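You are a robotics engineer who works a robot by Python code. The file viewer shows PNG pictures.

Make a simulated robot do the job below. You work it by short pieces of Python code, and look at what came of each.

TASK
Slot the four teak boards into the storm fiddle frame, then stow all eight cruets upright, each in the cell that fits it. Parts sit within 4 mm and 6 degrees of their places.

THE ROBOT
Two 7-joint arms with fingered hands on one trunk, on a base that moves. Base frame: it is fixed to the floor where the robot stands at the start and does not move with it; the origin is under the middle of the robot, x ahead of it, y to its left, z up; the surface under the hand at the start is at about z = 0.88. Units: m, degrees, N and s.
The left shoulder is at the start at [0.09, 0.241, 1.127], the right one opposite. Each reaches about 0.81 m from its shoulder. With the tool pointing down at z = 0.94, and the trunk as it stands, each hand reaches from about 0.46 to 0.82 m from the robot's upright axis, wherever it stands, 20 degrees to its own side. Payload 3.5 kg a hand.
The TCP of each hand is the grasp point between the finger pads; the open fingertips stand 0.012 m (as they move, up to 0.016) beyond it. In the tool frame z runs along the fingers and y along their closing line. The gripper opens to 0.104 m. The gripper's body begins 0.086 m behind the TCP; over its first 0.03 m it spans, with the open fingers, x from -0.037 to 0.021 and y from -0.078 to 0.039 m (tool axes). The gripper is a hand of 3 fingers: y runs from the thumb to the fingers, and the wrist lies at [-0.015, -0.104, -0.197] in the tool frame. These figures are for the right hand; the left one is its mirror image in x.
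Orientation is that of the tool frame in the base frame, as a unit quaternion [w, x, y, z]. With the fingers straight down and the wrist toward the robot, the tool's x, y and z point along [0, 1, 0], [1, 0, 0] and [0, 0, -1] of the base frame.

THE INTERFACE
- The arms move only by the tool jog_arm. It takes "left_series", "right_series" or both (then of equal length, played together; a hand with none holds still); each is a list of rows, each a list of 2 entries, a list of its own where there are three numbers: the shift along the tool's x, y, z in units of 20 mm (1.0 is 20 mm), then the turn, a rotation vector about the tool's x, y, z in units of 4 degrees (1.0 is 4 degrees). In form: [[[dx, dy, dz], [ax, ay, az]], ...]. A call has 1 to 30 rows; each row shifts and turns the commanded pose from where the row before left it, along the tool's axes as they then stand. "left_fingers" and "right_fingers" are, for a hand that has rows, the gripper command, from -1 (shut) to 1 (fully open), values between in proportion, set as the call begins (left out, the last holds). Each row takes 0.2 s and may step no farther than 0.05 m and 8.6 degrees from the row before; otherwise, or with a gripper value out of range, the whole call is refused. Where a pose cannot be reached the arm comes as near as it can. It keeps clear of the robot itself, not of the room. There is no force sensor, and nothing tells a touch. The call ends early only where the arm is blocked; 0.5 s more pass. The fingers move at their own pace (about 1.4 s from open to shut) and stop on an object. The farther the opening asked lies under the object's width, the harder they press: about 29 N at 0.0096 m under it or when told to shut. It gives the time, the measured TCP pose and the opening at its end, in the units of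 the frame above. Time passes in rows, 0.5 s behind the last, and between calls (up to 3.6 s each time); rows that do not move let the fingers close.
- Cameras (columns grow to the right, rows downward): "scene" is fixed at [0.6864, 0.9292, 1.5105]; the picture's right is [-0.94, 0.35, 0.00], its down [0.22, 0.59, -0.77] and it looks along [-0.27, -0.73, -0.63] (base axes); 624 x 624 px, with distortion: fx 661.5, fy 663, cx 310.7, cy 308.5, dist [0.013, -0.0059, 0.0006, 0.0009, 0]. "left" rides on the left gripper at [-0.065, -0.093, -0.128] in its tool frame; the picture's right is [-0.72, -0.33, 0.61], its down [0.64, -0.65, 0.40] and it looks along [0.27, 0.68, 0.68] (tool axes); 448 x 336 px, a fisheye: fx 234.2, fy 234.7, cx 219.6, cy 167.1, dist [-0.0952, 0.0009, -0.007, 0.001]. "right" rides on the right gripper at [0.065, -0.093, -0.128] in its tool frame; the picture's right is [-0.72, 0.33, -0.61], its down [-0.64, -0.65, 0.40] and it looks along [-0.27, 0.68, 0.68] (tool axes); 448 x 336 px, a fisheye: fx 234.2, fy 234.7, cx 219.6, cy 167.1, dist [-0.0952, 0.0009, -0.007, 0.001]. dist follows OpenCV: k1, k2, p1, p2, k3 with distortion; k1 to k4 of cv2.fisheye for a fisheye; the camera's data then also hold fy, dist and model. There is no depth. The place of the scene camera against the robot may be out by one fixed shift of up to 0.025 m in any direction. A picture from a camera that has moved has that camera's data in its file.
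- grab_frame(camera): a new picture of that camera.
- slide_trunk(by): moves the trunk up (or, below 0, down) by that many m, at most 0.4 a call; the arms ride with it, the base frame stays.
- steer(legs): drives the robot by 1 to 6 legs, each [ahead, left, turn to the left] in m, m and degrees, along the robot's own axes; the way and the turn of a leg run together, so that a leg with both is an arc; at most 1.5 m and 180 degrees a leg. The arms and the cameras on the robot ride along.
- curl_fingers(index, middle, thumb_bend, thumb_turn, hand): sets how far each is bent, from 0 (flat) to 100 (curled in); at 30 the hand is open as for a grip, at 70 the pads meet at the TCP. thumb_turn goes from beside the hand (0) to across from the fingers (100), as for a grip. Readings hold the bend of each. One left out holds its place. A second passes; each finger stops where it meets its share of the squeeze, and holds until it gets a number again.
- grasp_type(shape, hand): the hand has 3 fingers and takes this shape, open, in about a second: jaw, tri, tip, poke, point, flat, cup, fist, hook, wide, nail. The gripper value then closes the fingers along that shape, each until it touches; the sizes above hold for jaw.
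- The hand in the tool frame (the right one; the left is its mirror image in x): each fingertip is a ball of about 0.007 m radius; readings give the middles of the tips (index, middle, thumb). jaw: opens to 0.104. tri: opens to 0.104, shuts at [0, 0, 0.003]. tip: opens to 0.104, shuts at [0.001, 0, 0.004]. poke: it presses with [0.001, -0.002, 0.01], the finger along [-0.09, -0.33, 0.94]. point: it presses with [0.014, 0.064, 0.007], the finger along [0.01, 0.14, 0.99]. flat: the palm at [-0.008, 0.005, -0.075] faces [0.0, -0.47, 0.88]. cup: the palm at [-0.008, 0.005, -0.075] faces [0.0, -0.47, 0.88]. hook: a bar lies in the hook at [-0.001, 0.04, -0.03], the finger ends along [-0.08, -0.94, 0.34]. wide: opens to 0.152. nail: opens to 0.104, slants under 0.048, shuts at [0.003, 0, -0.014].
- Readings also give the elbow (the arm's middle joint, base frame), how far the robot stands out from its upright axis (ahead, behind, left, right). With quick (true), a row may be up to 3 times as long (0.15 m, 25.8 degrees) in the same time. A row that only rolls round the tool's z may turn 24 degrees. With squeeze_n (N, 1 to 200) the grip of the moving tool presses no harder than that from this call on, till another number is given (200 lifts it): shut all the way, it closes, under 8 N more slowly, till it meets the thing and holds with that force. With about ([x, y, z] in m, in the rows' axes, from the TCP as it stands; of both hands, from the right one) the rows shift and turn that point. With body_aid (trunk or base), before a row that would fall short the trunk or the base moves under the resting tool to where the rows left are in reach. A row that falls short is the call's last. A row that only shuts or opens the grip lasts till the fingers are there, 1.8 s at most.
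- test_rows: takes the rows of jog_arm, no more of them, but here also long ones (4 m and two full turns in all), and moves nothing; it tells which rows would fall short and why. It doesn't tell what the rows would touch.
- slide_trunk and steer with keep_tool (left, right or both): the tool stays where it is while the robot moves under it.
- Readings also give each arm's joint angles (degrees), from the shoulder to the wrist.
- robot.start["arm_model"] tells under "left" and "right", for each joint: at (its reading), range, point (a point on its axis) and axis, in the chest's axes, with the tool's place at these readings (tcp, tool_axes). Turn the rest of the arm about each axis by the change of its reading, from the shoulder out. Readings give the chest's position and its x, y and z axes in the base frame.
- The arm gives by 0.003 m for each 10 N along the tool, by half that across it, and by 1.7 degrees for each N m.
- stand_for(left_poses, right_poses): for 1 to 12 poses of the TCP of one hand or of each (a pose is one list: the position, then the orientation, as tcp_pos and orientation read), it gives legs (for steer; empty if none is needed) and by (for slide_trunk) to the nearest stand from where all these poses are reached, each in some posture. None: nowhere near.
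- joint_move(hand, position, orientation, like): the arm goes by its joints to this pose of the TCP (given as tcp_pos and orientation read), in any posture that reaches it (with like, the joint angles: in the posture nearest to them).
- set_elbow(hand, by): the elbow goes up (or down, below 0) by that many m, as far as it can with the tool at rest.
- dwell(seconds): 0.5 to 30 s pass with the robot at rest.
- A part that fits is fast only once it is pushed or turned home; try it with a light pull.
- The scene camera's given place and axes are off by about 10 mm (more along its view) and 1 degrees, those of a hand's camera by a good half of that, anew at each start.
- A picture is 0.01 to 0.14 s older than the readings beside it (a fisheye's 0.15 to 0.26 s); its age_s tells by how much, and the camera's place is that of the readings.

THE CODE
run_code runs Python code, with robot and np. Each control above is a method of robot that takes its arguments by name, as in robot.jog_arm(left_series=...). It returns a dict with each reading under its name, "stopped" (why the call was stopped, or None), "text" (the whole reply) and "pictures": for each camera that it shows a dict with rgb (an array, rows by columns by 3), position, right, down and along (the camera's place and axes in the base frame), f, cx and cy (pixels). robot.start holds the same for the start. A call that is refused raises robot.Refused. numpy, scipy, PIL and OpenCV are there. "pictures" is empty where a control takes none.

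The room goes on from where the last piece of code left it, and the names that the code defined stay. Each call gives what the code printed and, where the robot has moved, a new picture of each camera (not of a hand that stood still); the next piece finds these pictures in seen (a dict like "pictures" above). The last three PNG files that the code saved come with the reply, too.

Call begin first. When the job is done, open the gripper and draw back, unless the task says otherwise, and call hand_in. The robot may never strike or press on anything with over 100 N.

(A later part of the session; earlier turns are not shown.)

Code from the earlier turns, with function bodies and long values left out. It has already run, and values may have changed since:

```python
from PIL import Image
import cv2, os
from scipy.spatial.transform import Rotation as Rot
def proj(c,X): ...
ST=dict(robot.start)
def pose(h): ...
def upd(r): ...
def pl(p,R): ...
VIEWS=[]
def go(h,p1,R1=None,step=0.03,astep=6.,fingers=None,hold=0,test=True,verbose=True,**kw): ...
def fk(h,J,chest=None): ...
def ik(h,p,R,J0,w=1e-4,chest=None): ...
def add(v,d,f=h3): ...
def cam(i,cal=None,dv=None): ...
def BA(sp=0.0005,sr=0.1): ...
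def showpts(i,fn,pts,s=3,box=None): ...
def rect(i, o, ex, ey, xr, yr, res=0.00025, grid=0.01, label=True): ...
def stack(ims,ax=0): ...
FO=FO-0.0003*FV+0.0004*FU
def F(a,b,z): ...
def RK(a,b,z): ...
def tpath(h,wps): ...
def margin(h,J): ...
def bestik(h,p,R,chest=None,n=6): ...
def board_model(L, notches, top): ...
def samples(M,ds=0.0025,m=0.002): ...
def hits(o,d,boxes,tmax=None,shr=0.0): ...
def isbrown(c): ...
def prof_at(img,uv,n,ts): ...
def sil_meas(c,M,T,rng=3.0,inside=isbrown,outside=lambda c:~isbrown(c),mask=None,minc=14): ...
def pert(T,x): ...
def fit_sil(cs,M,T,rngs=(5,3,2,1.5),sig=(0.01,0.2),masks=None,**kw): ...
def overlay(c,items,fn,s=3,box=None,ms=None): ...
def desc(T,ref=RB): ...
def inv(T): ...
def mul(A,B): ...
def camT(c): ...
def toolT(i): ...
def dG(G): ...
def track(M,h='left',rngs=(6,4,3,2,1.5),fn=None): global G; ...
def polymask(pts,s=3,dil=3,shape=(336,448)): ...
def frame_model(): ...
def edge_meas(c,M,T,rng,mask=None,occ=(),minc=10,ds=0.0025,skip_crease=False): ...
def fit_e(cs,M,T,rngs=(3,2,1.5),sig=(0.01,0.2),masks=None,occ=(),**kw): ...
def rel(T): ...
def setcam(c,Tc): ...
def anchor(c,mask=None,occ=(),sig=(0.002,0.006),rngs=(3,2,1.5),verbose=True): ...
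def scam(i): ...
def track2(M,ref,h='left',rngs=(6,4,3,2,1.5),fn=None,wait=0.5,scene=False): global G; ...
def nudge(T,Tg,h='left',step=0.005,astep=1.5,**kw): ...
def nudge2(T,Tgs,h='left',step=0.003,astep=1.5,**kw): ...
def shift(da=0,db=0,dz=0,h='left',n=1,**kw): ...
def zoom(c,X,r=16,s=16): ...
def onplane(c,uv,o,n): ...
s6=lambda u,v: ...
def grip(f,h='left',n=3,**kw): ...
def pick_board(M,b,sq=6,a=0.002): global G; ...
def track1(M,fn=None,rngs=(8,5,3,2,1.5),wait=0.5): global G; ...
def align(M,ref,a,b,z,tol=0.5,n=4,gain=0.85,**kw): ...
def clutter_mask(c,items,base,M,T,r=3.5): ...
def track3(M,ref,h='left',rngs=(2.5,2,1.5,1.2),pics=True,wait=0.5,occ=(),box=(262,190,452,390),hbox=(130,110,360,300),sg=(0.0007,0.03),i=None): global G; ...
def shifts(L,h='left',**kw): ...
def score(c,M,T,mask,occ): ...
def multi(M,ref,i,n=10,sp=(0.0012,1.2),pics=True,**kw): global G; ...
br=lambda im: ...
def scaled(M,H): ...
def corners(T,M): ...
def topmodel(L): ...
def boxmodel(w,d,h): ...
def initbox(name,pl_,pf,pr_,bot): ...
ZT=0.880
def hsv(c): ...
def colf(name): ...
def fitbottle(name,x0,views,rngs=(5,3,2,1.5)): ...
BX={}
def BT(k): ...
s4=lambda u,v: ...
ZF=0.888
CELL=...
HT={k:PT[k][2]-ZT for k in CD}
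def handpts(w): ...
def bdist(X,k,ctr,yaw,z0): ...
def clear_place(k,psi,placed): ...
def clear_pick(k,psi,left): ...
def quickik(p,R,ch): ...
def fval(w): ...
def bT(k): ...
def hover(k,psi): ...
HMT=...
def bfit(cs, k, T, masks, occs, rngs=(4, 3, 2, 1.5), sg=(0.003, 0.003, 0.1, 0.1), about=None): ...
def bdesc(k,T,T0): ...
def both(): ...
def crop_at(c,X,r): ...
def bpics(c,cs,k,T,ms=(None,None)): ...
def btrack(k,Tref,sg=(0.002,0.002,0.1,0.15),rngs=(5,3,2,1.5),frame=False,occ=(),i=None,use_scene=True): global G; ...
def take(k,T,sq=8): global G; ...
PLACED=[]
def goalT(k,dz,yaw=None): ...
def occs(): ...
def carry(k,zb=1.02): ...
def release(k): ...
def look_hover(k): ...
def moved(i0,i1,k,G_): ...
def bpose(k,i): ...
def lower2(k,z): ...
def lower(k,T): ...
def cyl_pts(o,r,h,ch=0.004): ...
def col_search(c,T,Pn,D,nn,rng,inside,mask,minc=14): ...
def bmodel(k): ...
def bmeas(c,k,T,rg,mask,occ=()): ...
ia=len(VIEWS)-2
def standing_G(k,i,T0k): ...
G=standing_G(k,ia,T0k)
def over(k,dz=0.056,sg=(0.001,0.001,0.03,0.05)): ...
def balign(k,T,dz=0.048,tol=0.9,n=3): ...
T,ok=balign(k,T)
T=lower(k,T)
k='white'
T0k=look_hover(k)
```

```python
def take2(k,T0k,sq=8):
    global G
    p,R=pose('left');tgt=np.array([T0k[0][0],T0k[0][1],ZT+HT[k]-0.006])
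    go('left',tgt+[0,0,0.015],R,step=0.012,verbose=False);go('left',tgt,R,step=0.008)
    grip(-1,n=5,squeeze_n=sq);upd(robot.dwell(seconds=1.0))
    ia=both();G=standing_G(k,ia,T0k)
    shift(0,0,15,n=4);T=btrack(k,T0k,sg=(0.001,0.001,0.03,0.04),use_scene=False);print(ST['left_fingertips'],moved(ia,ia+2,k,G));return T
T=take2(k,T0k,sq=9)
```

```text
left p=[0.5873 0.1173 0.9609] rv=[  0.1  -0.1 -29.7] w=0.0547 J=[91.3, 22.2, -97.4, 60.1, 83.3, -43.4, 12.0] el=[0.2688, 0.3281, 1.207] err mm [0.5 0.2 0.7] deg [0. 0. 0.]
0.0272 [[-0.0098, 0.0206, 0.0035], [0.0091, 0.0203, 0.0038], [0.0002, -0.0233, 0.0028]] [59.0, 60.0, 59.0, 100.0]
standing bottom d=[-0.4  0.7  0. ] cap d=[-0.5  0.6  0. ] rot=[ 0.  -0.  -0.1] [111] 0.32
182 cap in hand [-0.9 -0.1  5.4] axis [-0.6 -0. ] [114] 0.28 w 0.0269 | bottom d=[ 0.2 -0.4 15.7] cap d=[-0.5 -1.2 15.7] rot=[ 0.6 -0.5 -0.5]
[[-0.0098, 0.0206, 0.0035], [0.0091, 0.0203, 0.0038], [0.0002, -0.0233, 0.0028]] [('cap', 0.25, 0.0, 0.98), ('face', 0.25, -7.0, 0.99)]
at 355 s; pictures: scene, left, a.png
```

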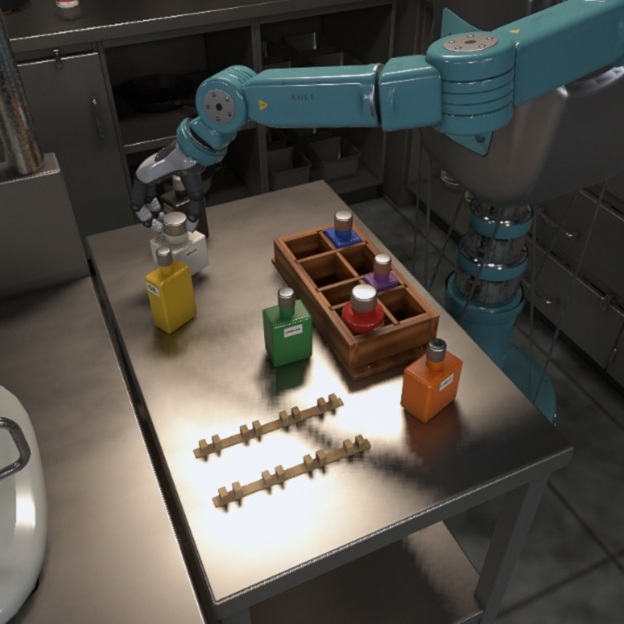

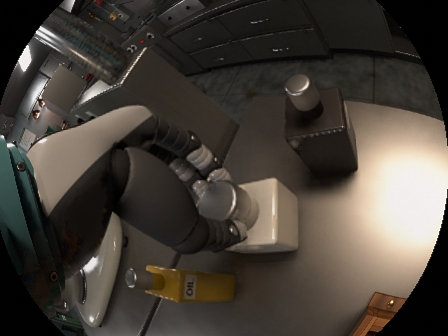

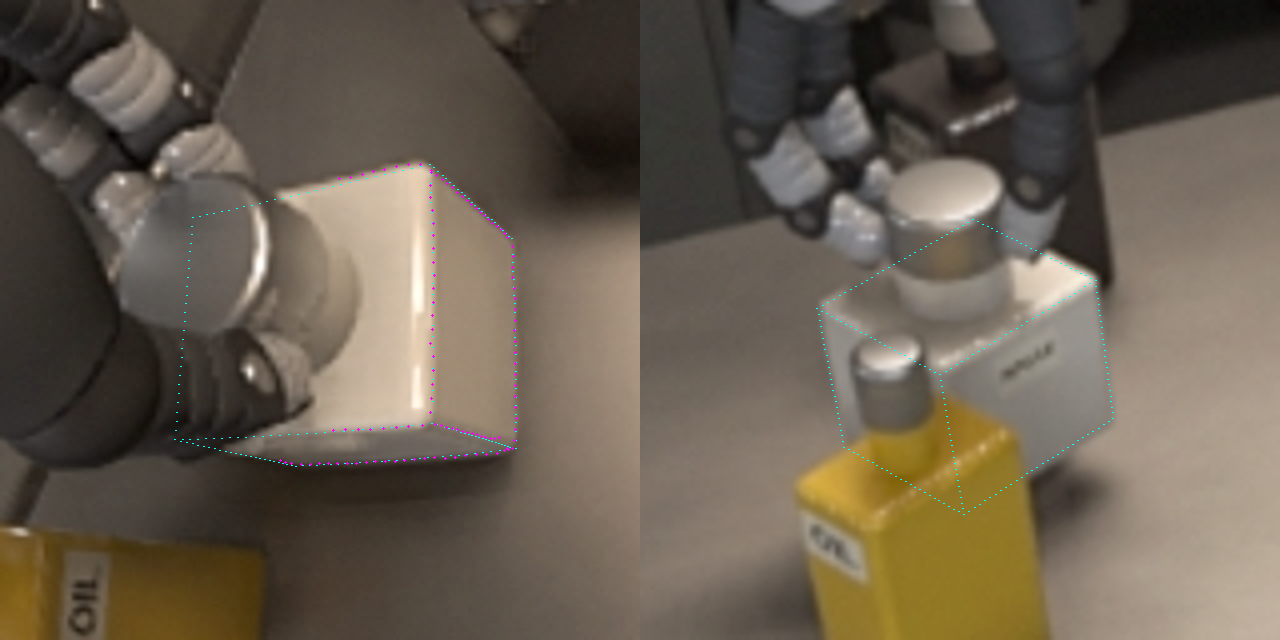

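```python
def moved(i0,i1,k,G_):
    c=cam(i0);Tt=toolT(i0);T_=mul(Tt,G_);out=[]
    w,d,h=BX[k][3:6];o=T_[1].T@(c['position']-T_[0])
    a=cv2.resize(VIEWS[i0]['rgb'],None,fx=4,fy=4,interpolation=cv2.INTER_CUBIC);b=cv2.resize(VIEWS[i1]['rgb'],None,fx=4,fy=4,interpolation=cv2.INTER_CUBIC)
    # whole visible body, masked
    cs_=np.array([[sx*(w/2-.002),sy*(d/2-.002),z] for sx in(-1,1) for sy in(-1,1) for z in(0.012,h)])
    m=np.zeros(a.shape[:2],np.uint8);cv2.fillConvexPoly(m,cv2.convexHull((proj(c,T_[0]+cs_@T_[1].T)*4).astype(np.int32)),1)
    m&=~cv2.resize(HMT.astype(np.uint8),None,fx=4,fy=4,interpolation=cv2.INTER_NEAREST).astype(bool)
    u,v=(proj(c,T_[0]+T_[1]@np.array([0,0,HT[k]]))[0]*4).round().astype(int);r=56
    mm=cv2.matchTemplate(b[v-r-28:v+r+28,u-r-28:u+r+28],a[v-r:v+r,u-r:u+r],cv2.TM_CCOEFF_NORMED);_,mx,_,loc=cv2.minMaxLoc(mm);out.append(('cap',(loc[0]-28)/4,(loc[1]-28)/4,round(mx,2)))
    hp=lambda im:(lambda g:g-cv2.GaussianBlur(g,(0,0),10))(np.log(im.astype(np.float32).mean(2)+15))
    A,B=hp(a),hp(b);ys,xs=np.nonzero(m);va=A[ys,xs];best=(-1,0,0)
    for dy in range(-12,13):
        for dx in range(-12,13):
            vb=B[ys+dy,xs+dx];cc=float(va@vb/np.sqrt((va@va)*(vb@vb)))
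            if cc>best[0]: best=(cc,dx/4,dy/4)
    out.append(('body',best[1],best[2],round(best[0],2)));return out
print(moved(180,182,k,G))
carry(k);T=over(k);print(moved(182,len(VIEWS)-2,k,G));T,ok=balign(k,T);print(ok)
```

```text
[('cap', 0.25, 0.0, 0.98), ('body', 0.25, -0.5, 0.89)]
left p=[0.4019 0.2455 1.0255] rv=[-0.6 -0.6 33.8] w=0.0268 J=[108.6, 49.6, -106.8, 123.6, 57.1, -90.9, 109.8] el=[0.1928, 0.4523, 1.2728] err mm [ 0.7 -0.3 -0.1] deg [ 0.1 -0.4 -0. ]
184 cap in hand [-0.8 -0.5  6.1] axis [-0.9 -0.1] [113, 113] 0.21 w 0.0268 | bottom d=[ 1.7 -1.5 -2.5] cap d=[ 2.5 -1.8 -2.6] rot=[ 0.2  0.6 -0.5]
     bottom a,b,z(above floor) [ 1.6 -1.6 53.5]
[('cap', 2.25, -1.0, 0.61), ('body', 0.25, 0.5, 0.74)]
[-0.8  0.4 47.5] bottom d=[-0.5  0.8 -0.5] cap d=[-1.4  0.5 -0.5] rot=[ 0.2 -0.7 -0. ] [('cap', 0.0, 0.0, 1.0), ('body', 0.0, 0.0, 0.98)]
True
at 365 s; pictures: scene, left, a.png
```

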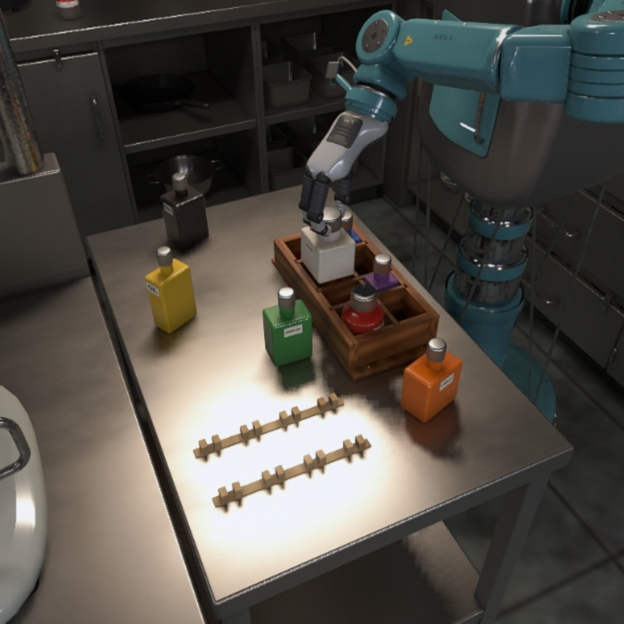

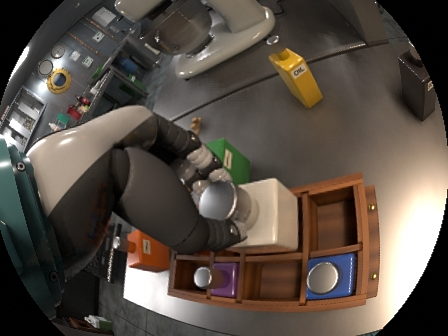

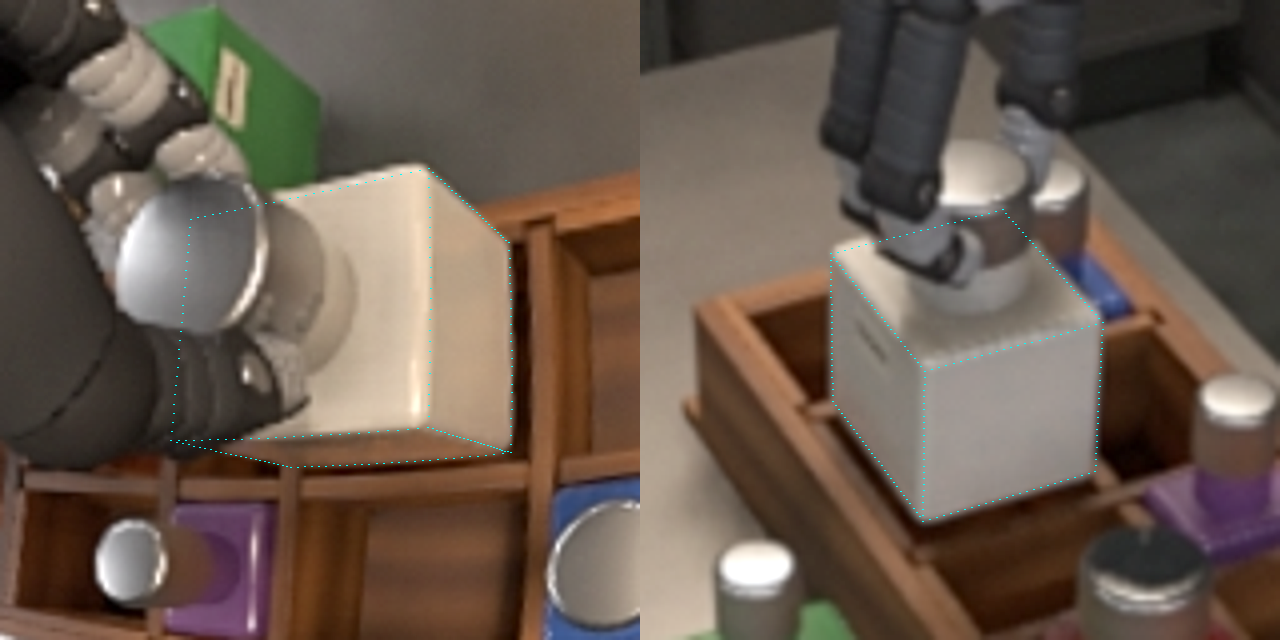

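```python
T=lower(k,T);Image.open('a.png').save('b.png')
release(k)
k='orange';T0k=look_hover(k);T=take2(k,T0k,sq=9)
```

```text
[-0.3 -0.4 36.1] [('cap', 0.0, 0.0, 0.99), ('body', 0.0, 0.0, 0.96)]
[-0.3  0.2  8.3] [('cap', 0.0, 0.0, 1.0), ('body', 0.0, 0.0, 0.87)]
[-0.1 -0.2  0.6] [('cap', 0.0, 0.0, 1.0), ('body', 0.0, 0.0, 0.79)]
0.0425 [[-0.0092, 0.029, 0.0044], [0.0091, 0.0306, 0.0054], [0.0003, -0.0317, 0.0033]] [53.0, 52.0, 54.0, 100.0]
left p=[0.3565 0.4768 1.0054] rv=[ 0.4  0.2 14.9] w=0.0425 J=[105.4, 95.0, -103.6, 117.6, 61.4, -58.7, 45.9] el=[-0.0164, 0.547, 1.2214] err mm [-2.4 -0.6 -1.7] deg [ 0.4  0.3 -0.1]
bottom d=[ 0.2 -0.7 -0.1] cap d=[ 0.2 -0.8 -0.1] rot=[ 0.   0.  -0.1] [33] 0.19
left p=[0.3589 0.4767 0.9714] rv=[ 0.4  0.2 14.9] w=0.0425 J=[101.3, 93.5, -106.8, 116.3, 56.3, -52.8, 50.0] el=[-0.0099, 0.5438, 1.2226] err mm [-0.2  0.   0.3] deg [0. 0. 0.]
0.0134 [[-0.0079, 0.0129, 0.0042], [0.008, 0.0143, 0.004], [-0.0002, -0.0161, 0.0031]] [65.0, 65.0, 64.0, 100.0]
standing bottom d=[-0.3 -0.5 -0. ] cap d=[-0.2 -0.5 -0. ] rot=[0.  0.  0.4] [22] 0.3
197 cap in hand [1.6 1.8 5.3] axis [ 0.1 -0.2] [31] 0.19 w 0.0122 | bottom d=[ 2.1  2.2 13.7] cap d=[ 2.1  1.8 13.7] rot=[ 0.3 -0.   1.1]
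[[-0.0091, 0.0137, 0.0044], [0.0095, 0.0139, 0.0042], [0.0006, -0.015, 0.0037]] [('cap', 0.0, -0.5, 0.96), ('body', 0.0, 0.0, 0.93)]
at 385 s; pictures: scene, left, b.png, a.png
```

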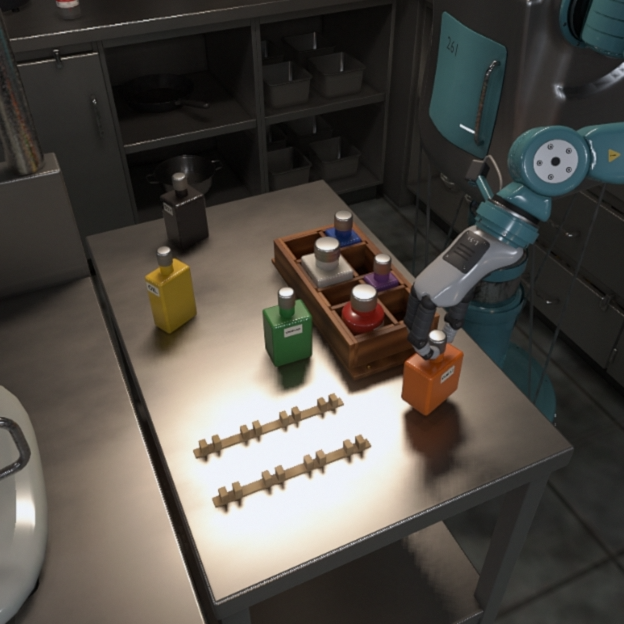

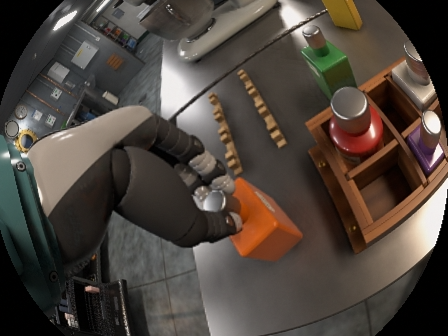

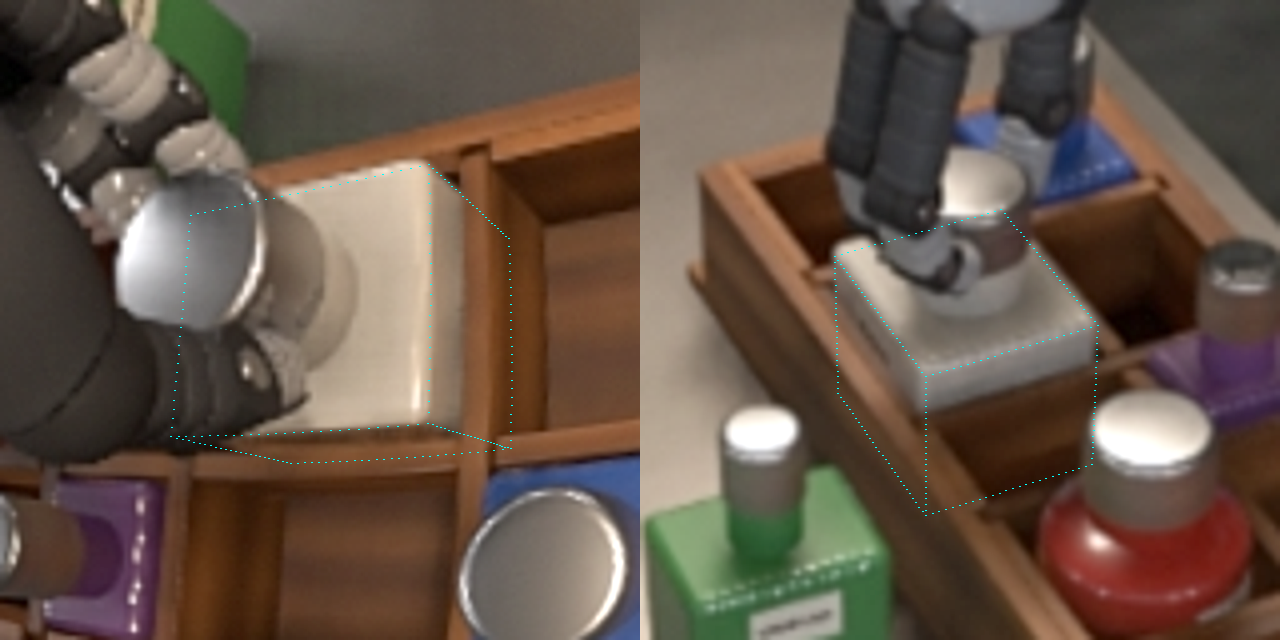

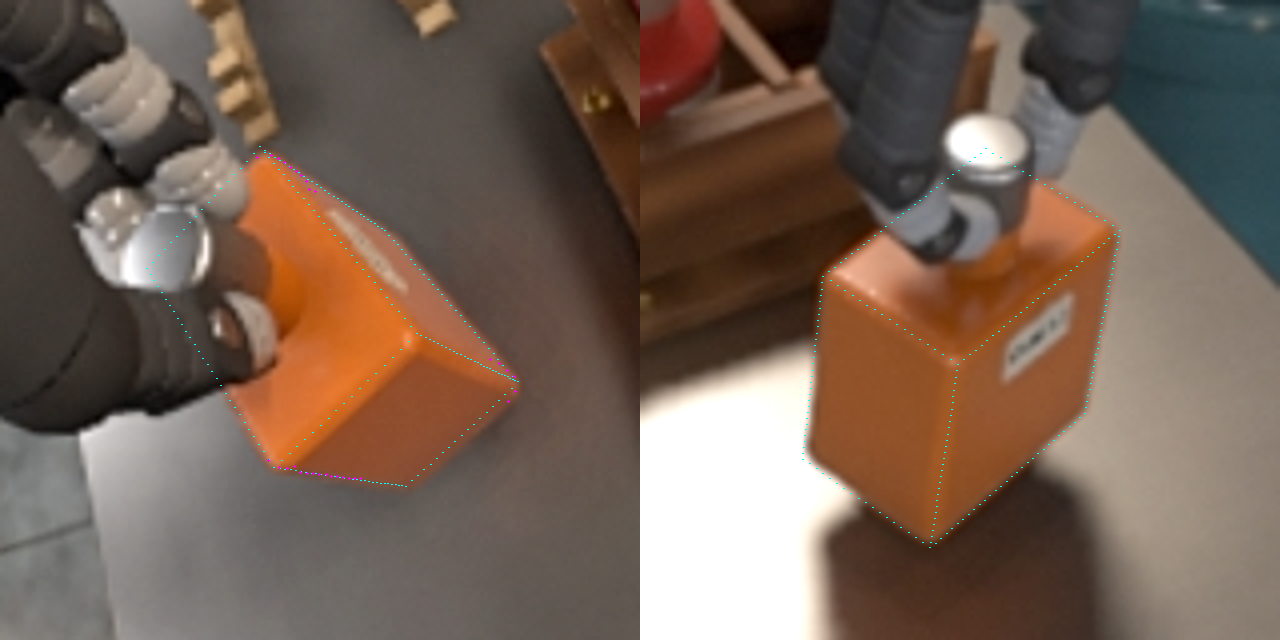

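```python
_colf=colf
def colf(n): return None if n=='orange' else _colf(n)
T=btrack(k,T0k,sg=(0.001,0.001,0.03,0.04),use_scene=False,i=197,rngs=(2,1.5))
carry(k);T=over(k);print(moved(197,len(VIEWS)-2,k,G));T,ok=balign(k,T);print(ok)
```

```text
197 cap in hand [0.6 1.4 5.7] axis [0.2 0.9] [126] 0.18 w 0.0122 | bottom d=[ 0.4  0.6 13.4] cap d=[ 2.   0.7 13.4] rot=[-0.1  1.   1.3]
left p=[0.3455 0.2428 1.0358] rv=[ -0.5  -1.3 -94.8] w=0.0122 J=[96.0, 65.1, -90.4, 104.2, 122.6, -69.0, -62.1] el=[0.1326, 0.5048, 1.2353] err mm [ 1.   0.1 -1. ] deg [-0.2 -0.3 -0.1]
199 cap in hand [1.2 1.1 6.2] axis [0.2 0.8] [136, 127] 0.27 w 0.0122 | bottom d=[ 2.4  1.6 -2. ] cap d=[ 1.9  1.9 -2. ] rot=[-0.2 -0.3 -2.2]
     bottom a,b,z(above floor) [-1.5 -2.5 54. ]
[('cap', 6.75, 1.0, 0.64), ('body', -0.5, 0.5, 0.19)]
[('cap', 0.5, 0.5, 0.96), ('body', 0.5, 0.5, 0.86)]
201 cap in hand [1.2 0.5 6.3] axis [0.3 0.5] [141, 124] 0.26 w 0.0122 | bottom d=[-0.9  0.4  0.4] cap d=[-0.2  1.   0.4] rot=[-0.4  0.5 -0.6]
     bottom a,b,z(above floor) [-0.5  0.9 48.4]
[ 0.1 -1.2 48.5] bottom d=[ 1.2 -0.   0.5] cap d=[ 0.9 -0.3  0.5] rot=[ 0.2 -0.2  0.2] [('cap', 0.0, 0.0, 0.99), ('body', 0.25, 0.0, 0.93)]
[-0.7  1.  47.7] bottom d=[-1.1  0.6 -0.3] cap d=[-0.9  0.4 -0.3] rot=[ 0.1  0.1 -0.1] [('cap', 0.0, 0.0, 1.0), ('body', 0.0, 0.0, 0.95)]
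False
at 399 s; pictures: scene, left, a.png
```

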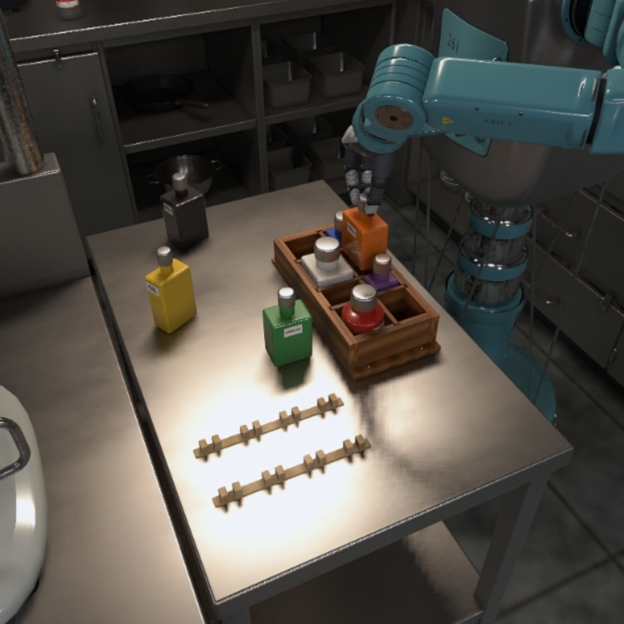

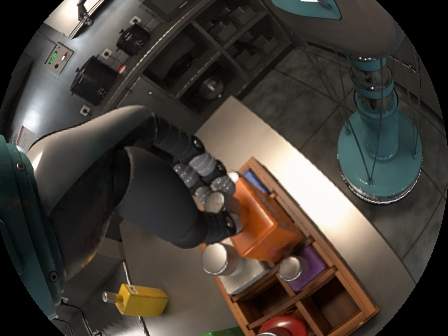

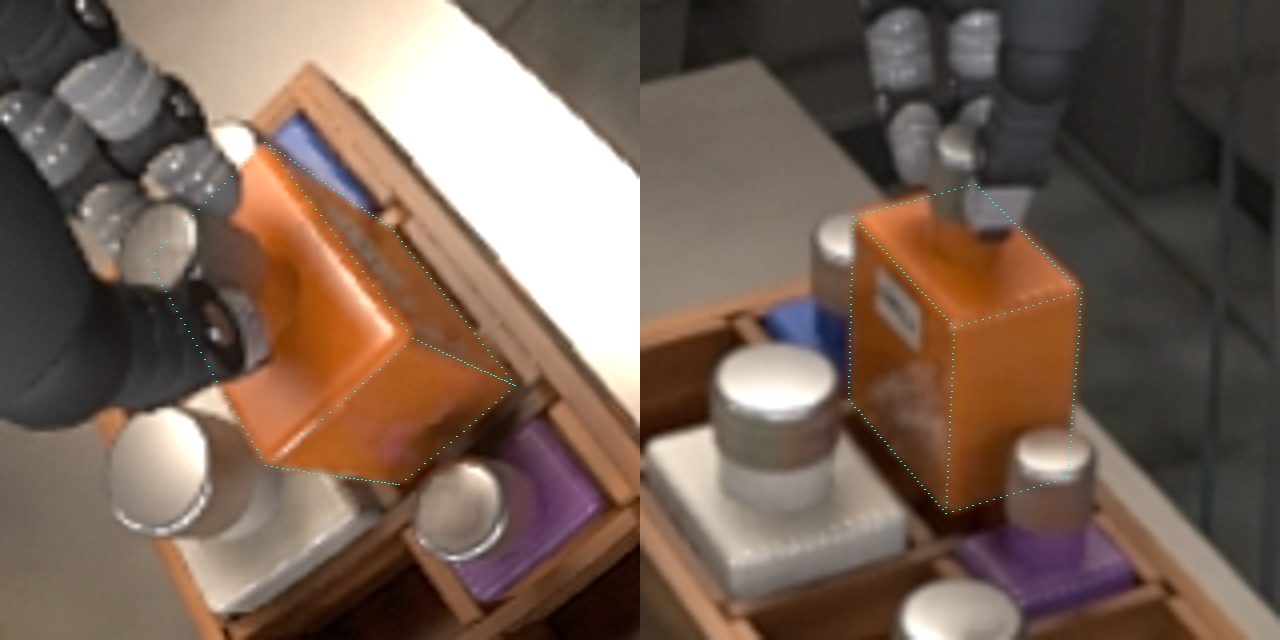

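```python
def lower(k,T):
    i0=len(VIEWS)-2;e=(rel(T)-[CELL[k][0]*1000,CELL[k][1]*1000,(ZF-FO[2])*1000])
    shifts([(-0.5*e[0],-0.5*e[1],-1,1),(0,0,-(e[2]-1-36),4)])
    i=both();T,e=bpose(k,i);mv=moved(i0,i,k,G);print(e.round(1),mv)
    assert max(np.hypot(*m[1:3]) for m in mv)<1.3 and e[2]<38,mv
    return lower2(k,e[2])
T=lower(k,T);Image.open('a.png').save('b.png')
release(k)
k='green';T0k=look_hover(k);T=take2(k,T0k,sq=9)
```

```text
[ 0.2  1.  35.3] [('cap', 0.0, 0.0, 0.96), ('body', 0.0, 0.0, 0.87)]
[-0.1 -0.3  9.2] [('cap', 0.25, 0.0, 0.94), ('body', 0.0, 0.0, 0.62)]
[0.9 0.2 0.4] [('cap', 0.0, 0.0, 1.0), ('body', -0.75, 0.0, 0.68)]
0.0316 [[-0.009, 0.0224, 0.0042], [0.0084, 0.0235, 0.0039], [-0.0005, -0.0236, 0.0023]] [58.0, 57.0, 57.0, 100.0]
left p=[0.4906 0.3333 1.0142] rv=[ 0.1 -0.1  4.9] w=0.0439 J=[104.2, 60.7, -104.3, 100.5, 62.6, -57.5, 54.9] el=[0.1532, 0.4886, 1.2499] err mm [-1.  -0.3  2.2] deg [ 0.1 -0.1 -0.1]
bottom d=[-0.5 -0.5 -0.1] cap d=[-0.5 -0.5 -0.1] rot=[0.  0.  1.7] [37] 0.21
left p=[0.4922 0.3349 0.9756] rv=[ 0.1 -0.1  4.9] w=0.0439 J=[99.3, 60.1, -105.1, 99.1, 58.1, -53.5, 57.5] el=[0.1576, 0.4911, 1.2303] err mm [ 1.1  1.8 -0.4] deg [0. 0. 0.]
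0.0136 [[-0.0081, 0.0128, 0.0042], [0.0078, 0.011, 0.0038], [0.0002, -0.0171, 0.0027]] [65.0, 67.0, 63.0, 100.0]
standing bottom d=[-0.   1.3 -0. ] cap d=[-0.   1.3 -0. ] rot=[0.  0.  0.3] [48] 0.18
216 cap in hand [-0.9 -0.6  5.4] axis [0.3 0.7] [51] 0.13 w 0.0139 | bottom d=[-0.6  0.1 13.3] cap d=[ 0.2  0.4 13.3] rot=[-0.2  0.5  0.1]
[[-0.0085, 0.013, 0.0038], [0.0094, 0.0103, 0.0045], [-0.0001, -0.0172, 0.0029]] [('cap', 0.0, -0.25, 0.98), ('body', 0.25, 0.0, 0.9)]
at 421 s; pictures: scene, left, b.png, a.png
```

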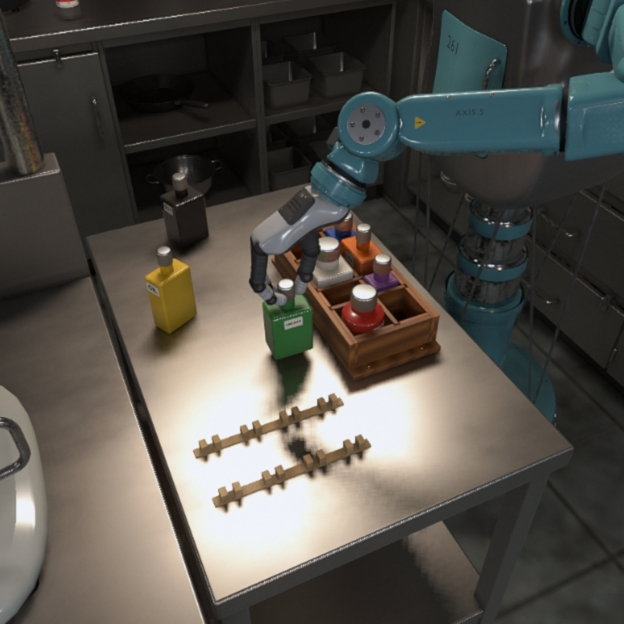

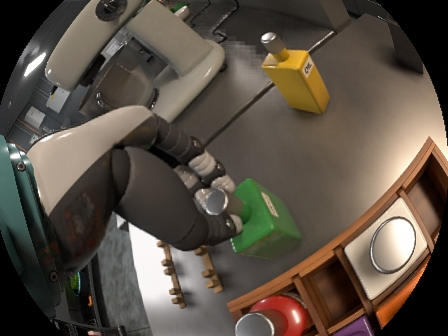

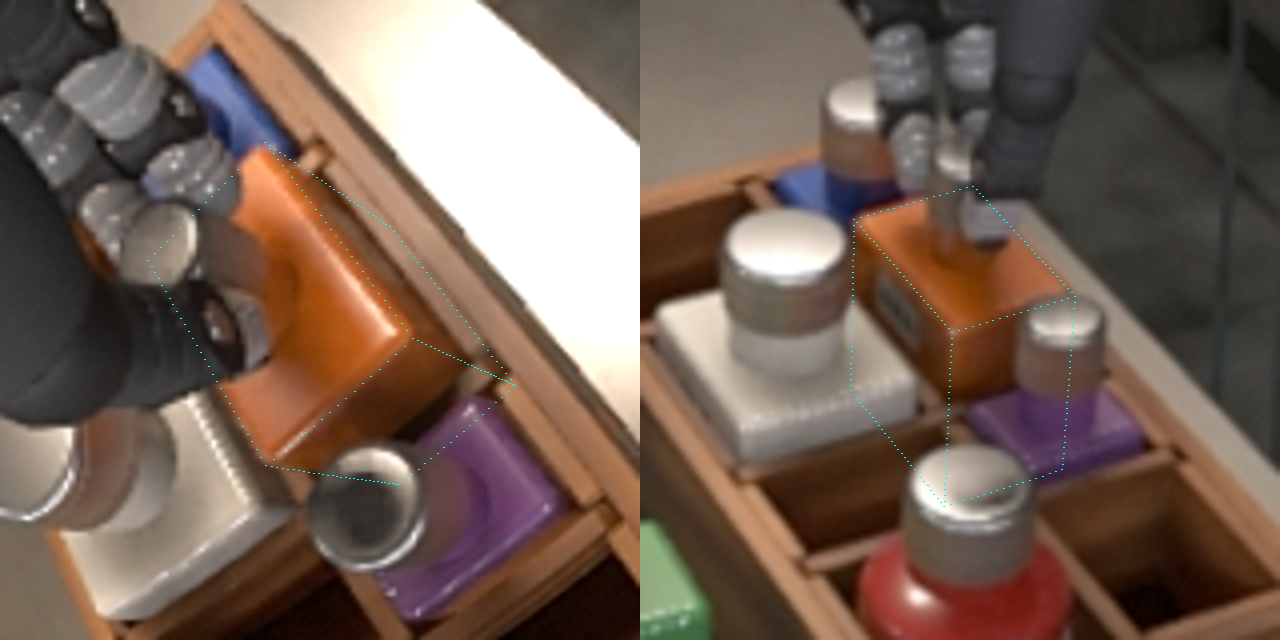

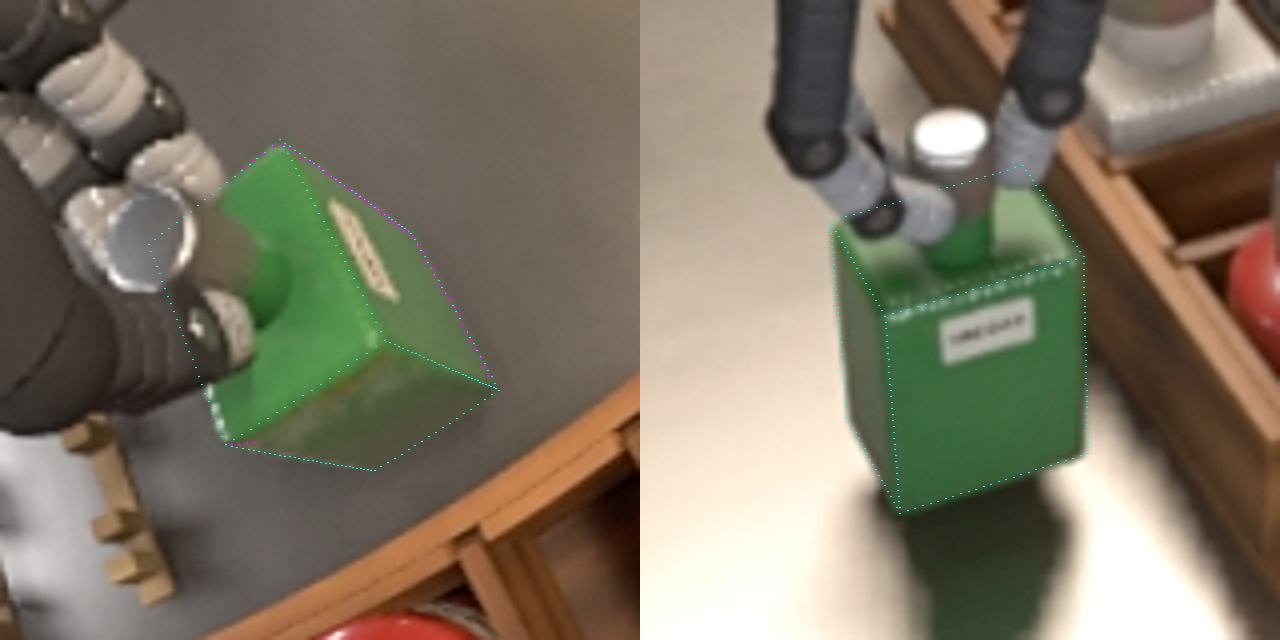

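```python
print(k);carry(k);T=over(k);print(moved(216,len(VIEWS)-2,k,G));T,ok=balign(k,T)
```

```text
green
left p=[0.3378 0.352  1.0433] rv=[ -0.4  -0.6 -83.7] w=0.0135 J=[94.6, 78.5, -86.4, 99.4, 124.1, -75.5, -66.6] el=[0.0712, 0.5322, 1.2283] err mm [-0.7  1.6  1.9] deg [-0.1  0.2  0.1]
218 cap in hand [-1.2 -0.8  4.9] axis [0.7 1.2] [43, 66] 0.2 w 0.0135 | bottom d=[-2.5  2.4  0.9] cap d=[-1.2  1.7  0.9] rot=[ 0.4  0.8 -2.2]
     bottom a,b,z(above floor) [-2.5  2.3 56.9]
[('cap', -3.25, 0.0, 0.34), ('body', 0.25, 0.0, 0.36)]
[-0.2  0.3 47.3] bottom d=[-0.3  0.2 -0.7] cap d=[-0.5  0.1 -0.7] rot=[ 0.1 -0.1 -0.4] [('cap', 0.0, 0.0, 0.98), ('body', 0.0, 0.0, 0.97)]
at 431 s; pictures: scene, left, a.png
```

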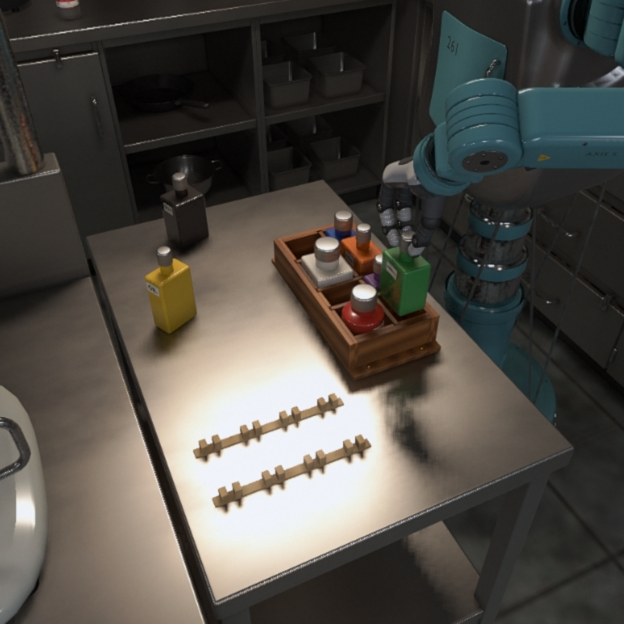

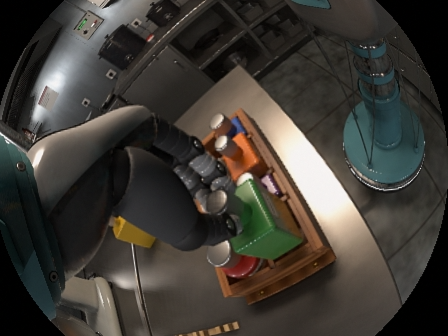

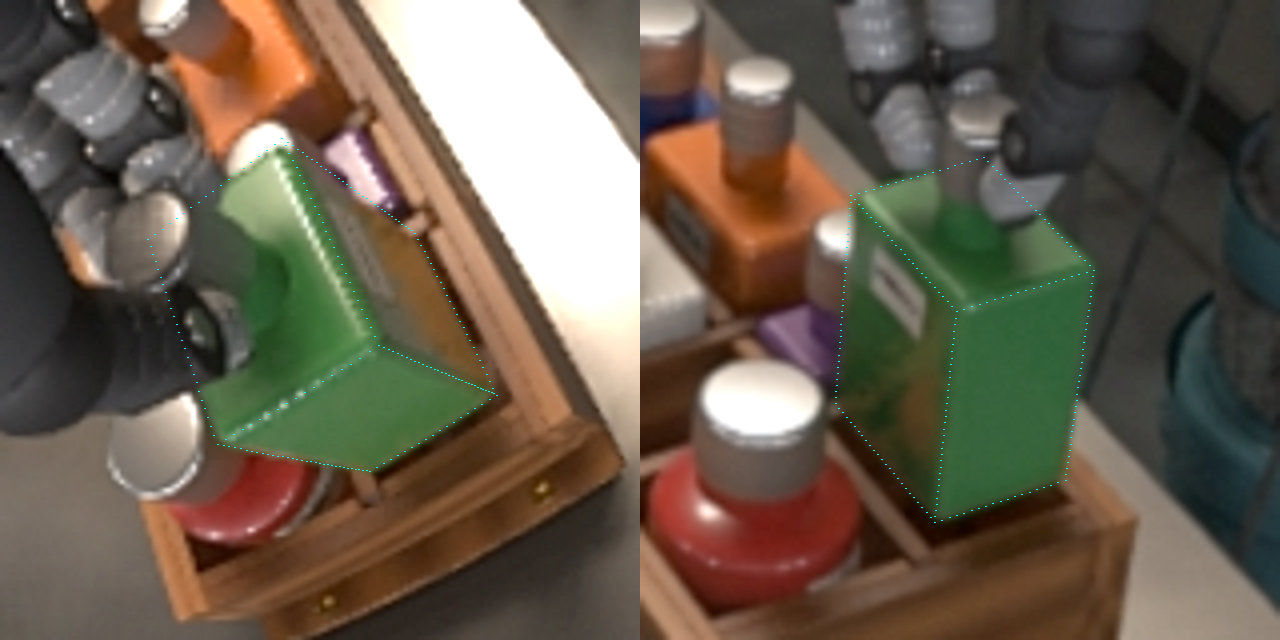

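```python
T=lower(k,T);Image.open('a.png').save('b.png');release(k)
```

```text
[-0.3 -0.4 36.2] [('cap', 0.0, 0.0, 0.96), ('body', 0.0, 0.0, 0.94)]
[-1.3  0.2 12.3] [('cap', 0.0, -0.25, 0.96), ('body', 0.0, 0.0, 0.71)]
[ 0.2 -0.7 -1.7] [('cap', -0.25, 0.0, 0.99), ('body', -0.25, 0.0, 0.38)]
0.0304 [[-0.0094, 0.022, 0.0044], [0.0092, 0.0228, 0.0039], [-0.0001, -0.0231, 0.0037]] [58.0, 58.0, 58.0, 100.0]
at 440 s; pictures: scene, left, a.png, b.png
```

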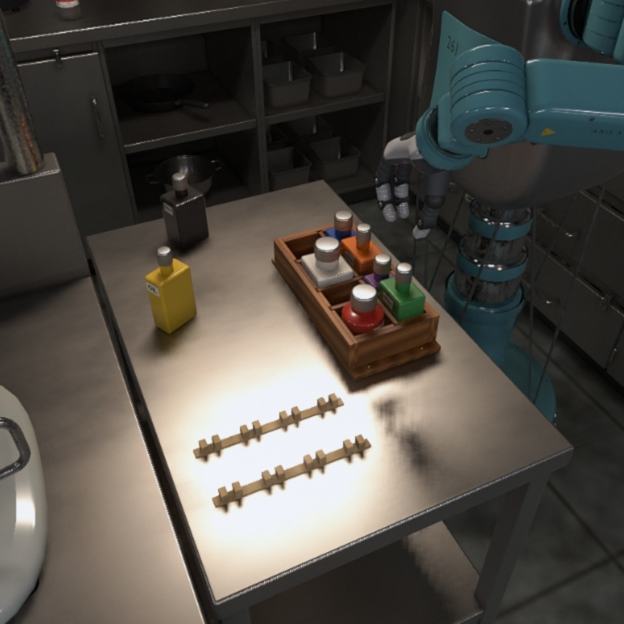

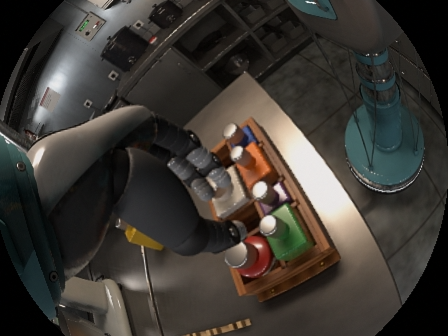

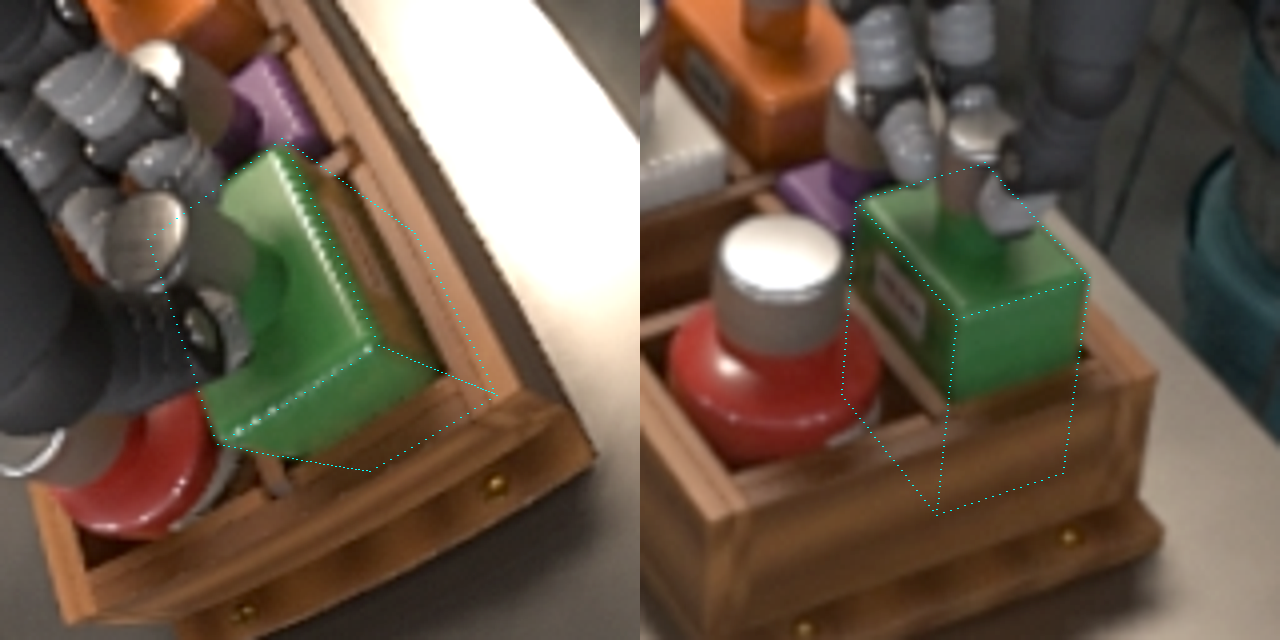

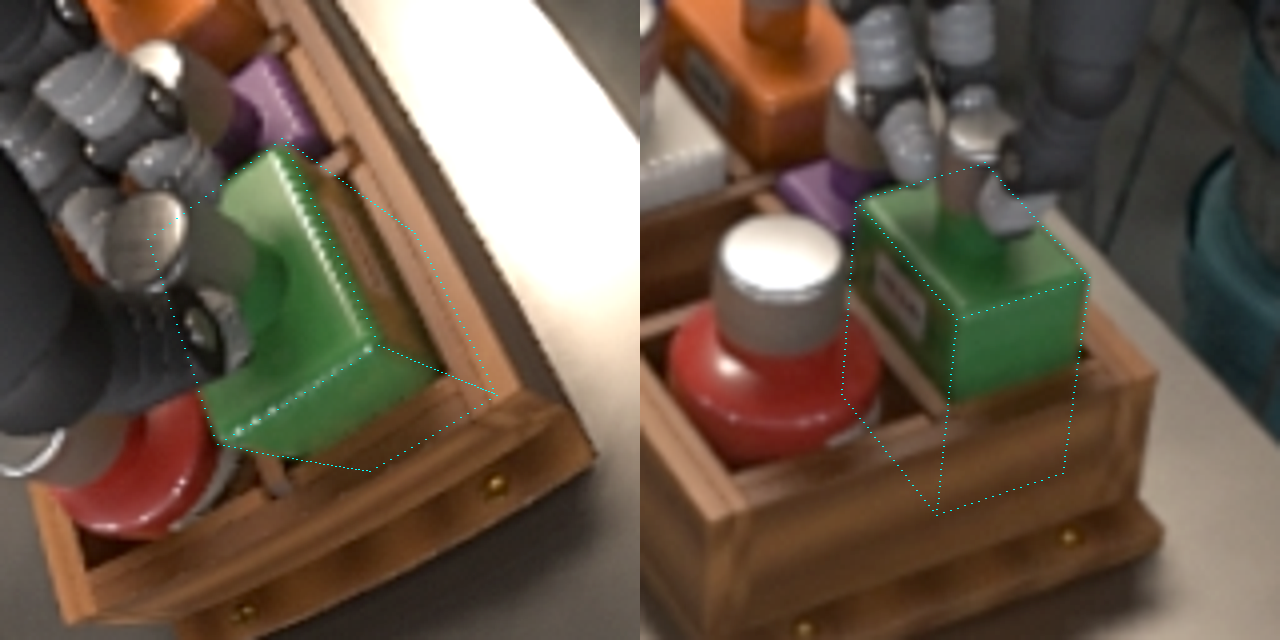

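```python
print(PLACED);k='black';T0k=look_hover(k)
```

```text
['purple', 'blue', 'red', 'white', 'orange', 'green']
left p=[0.5558 0.0188 1.0231] rv=[-0.2  0.3 -5.3] w=0.0441 J=[103.1, 9.2, -103.5, 68.4, 68.3, -60.9, 63.5] el=[0.2823, 0.2624, 1.2565] err mm [-0.9 -1.1  1.9] deg [-0.1  0.3 -0.3]
bottom d=[ 0.3 -1.2 -0.1] cap d=[ 0.4 -1.2 -0.1] rot=[-0.  0. -4.] [122] 0.33
at 445 s; pictures: scene, left
```

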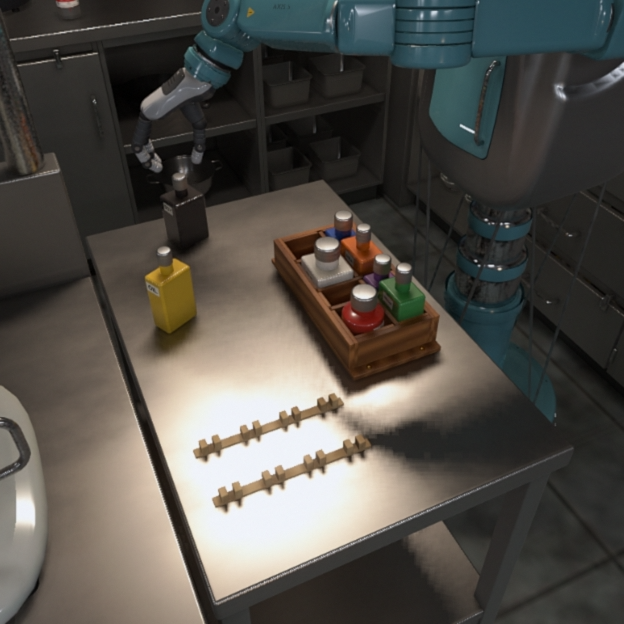

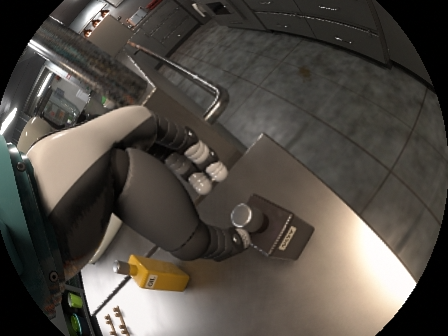

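```python
print(BX['black'],BX['yellow'],CELL)
i=len(VIEWS)-1
print(i)
overlay(cam(i),[(bmodel(k),T0k,(0,255,255))],'a.png',8,(215,175,330,275))
```

```text
[   0.5567    0.0199 -155.2427    0.053     0.045     0.0777    0.8795] [   0.6191    0.2134 -150.342     0.0529    0.0311    0.084     0.8805] {'red': (-0.0849, -0.0249), 'yellow': (-0.03185, -0.0249), 'white': (0.025, -0.0249), 'black': (0.0889, -0.0249), 'green': (-0.0849, 0.0319), 'purple': (-0.03185, 0.0319), 'orange': (0.025, 0.0319), 'blue': (0.0889, 0.0319)}
228
at 445 s; pictures: a.png
```

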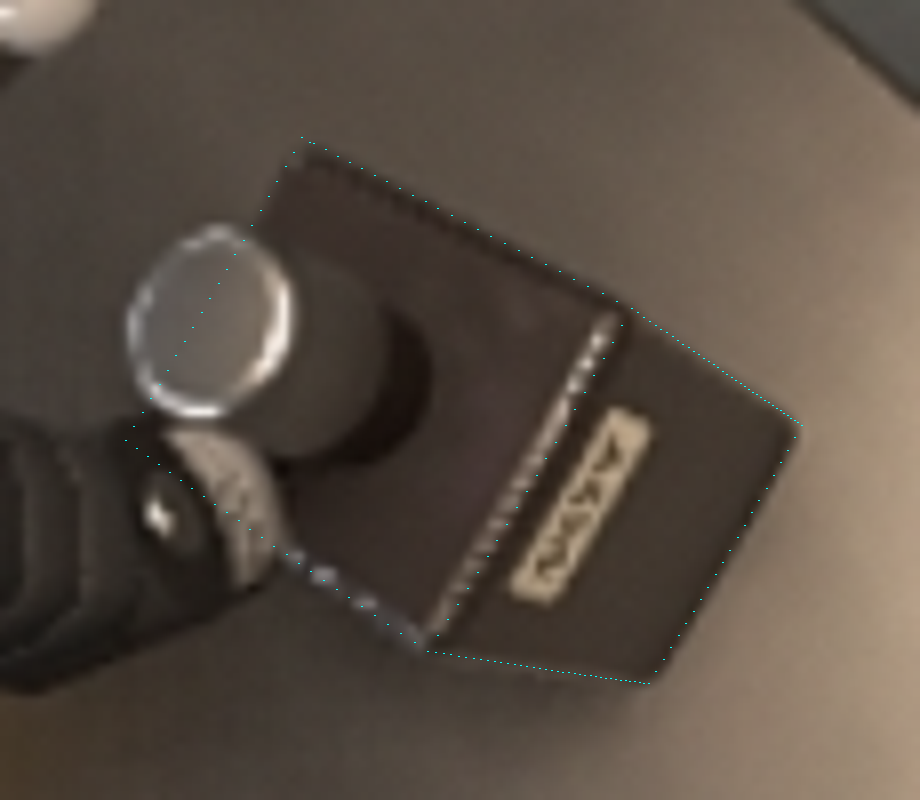

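```python
T=take2(k,T0k,sq=9);print(len(VIEWS))
```

```text
left p=[0.5576 0.0194 0.9855] rv=[-0.2  0.3 -5.3] w=0.0441 J=[99.2, 8.9, -104.6, 67.6, 64.5, -58.3, 65.4] el=[0.2853, 0.2578, 1.235] err mm [0.6 0.7 0.3] deg [0. 0. 0.]
0.0144 [[-0.0088, 0.013, 0.0042], [0.0093, 0.0125, 0.0044], [0.0004, -0.0173, 0.003]] [65.0, 66.0, 63.0, 100.0]
standing bottom d=[ 0.6  0.2 -0.1] cap d=[ 0.6  0.2 -0.1] rot=[-0.   0.   0.1] [110] 0.37
231 cap in hand [0.  1.5 5.2] axis [-0.1  0.6] [111] 0.33 w 0.0153 | bottom d=[-1.5 -0.2 13.5] cap d=[ 0.1 -0.3 13.5] rot=[0.1 0.9 0.1]
[[-0.0088, 0.013, 0.0042], [0.0086, 0.0119, 0.0036], [0.0001, -0.0157, 0.0036]] [('cap', 0.25, 0.0, 0.99), ('body', 0.0, 0.25, 0.97)]
233
at 453 s; pictures: scene, left, a.png
```

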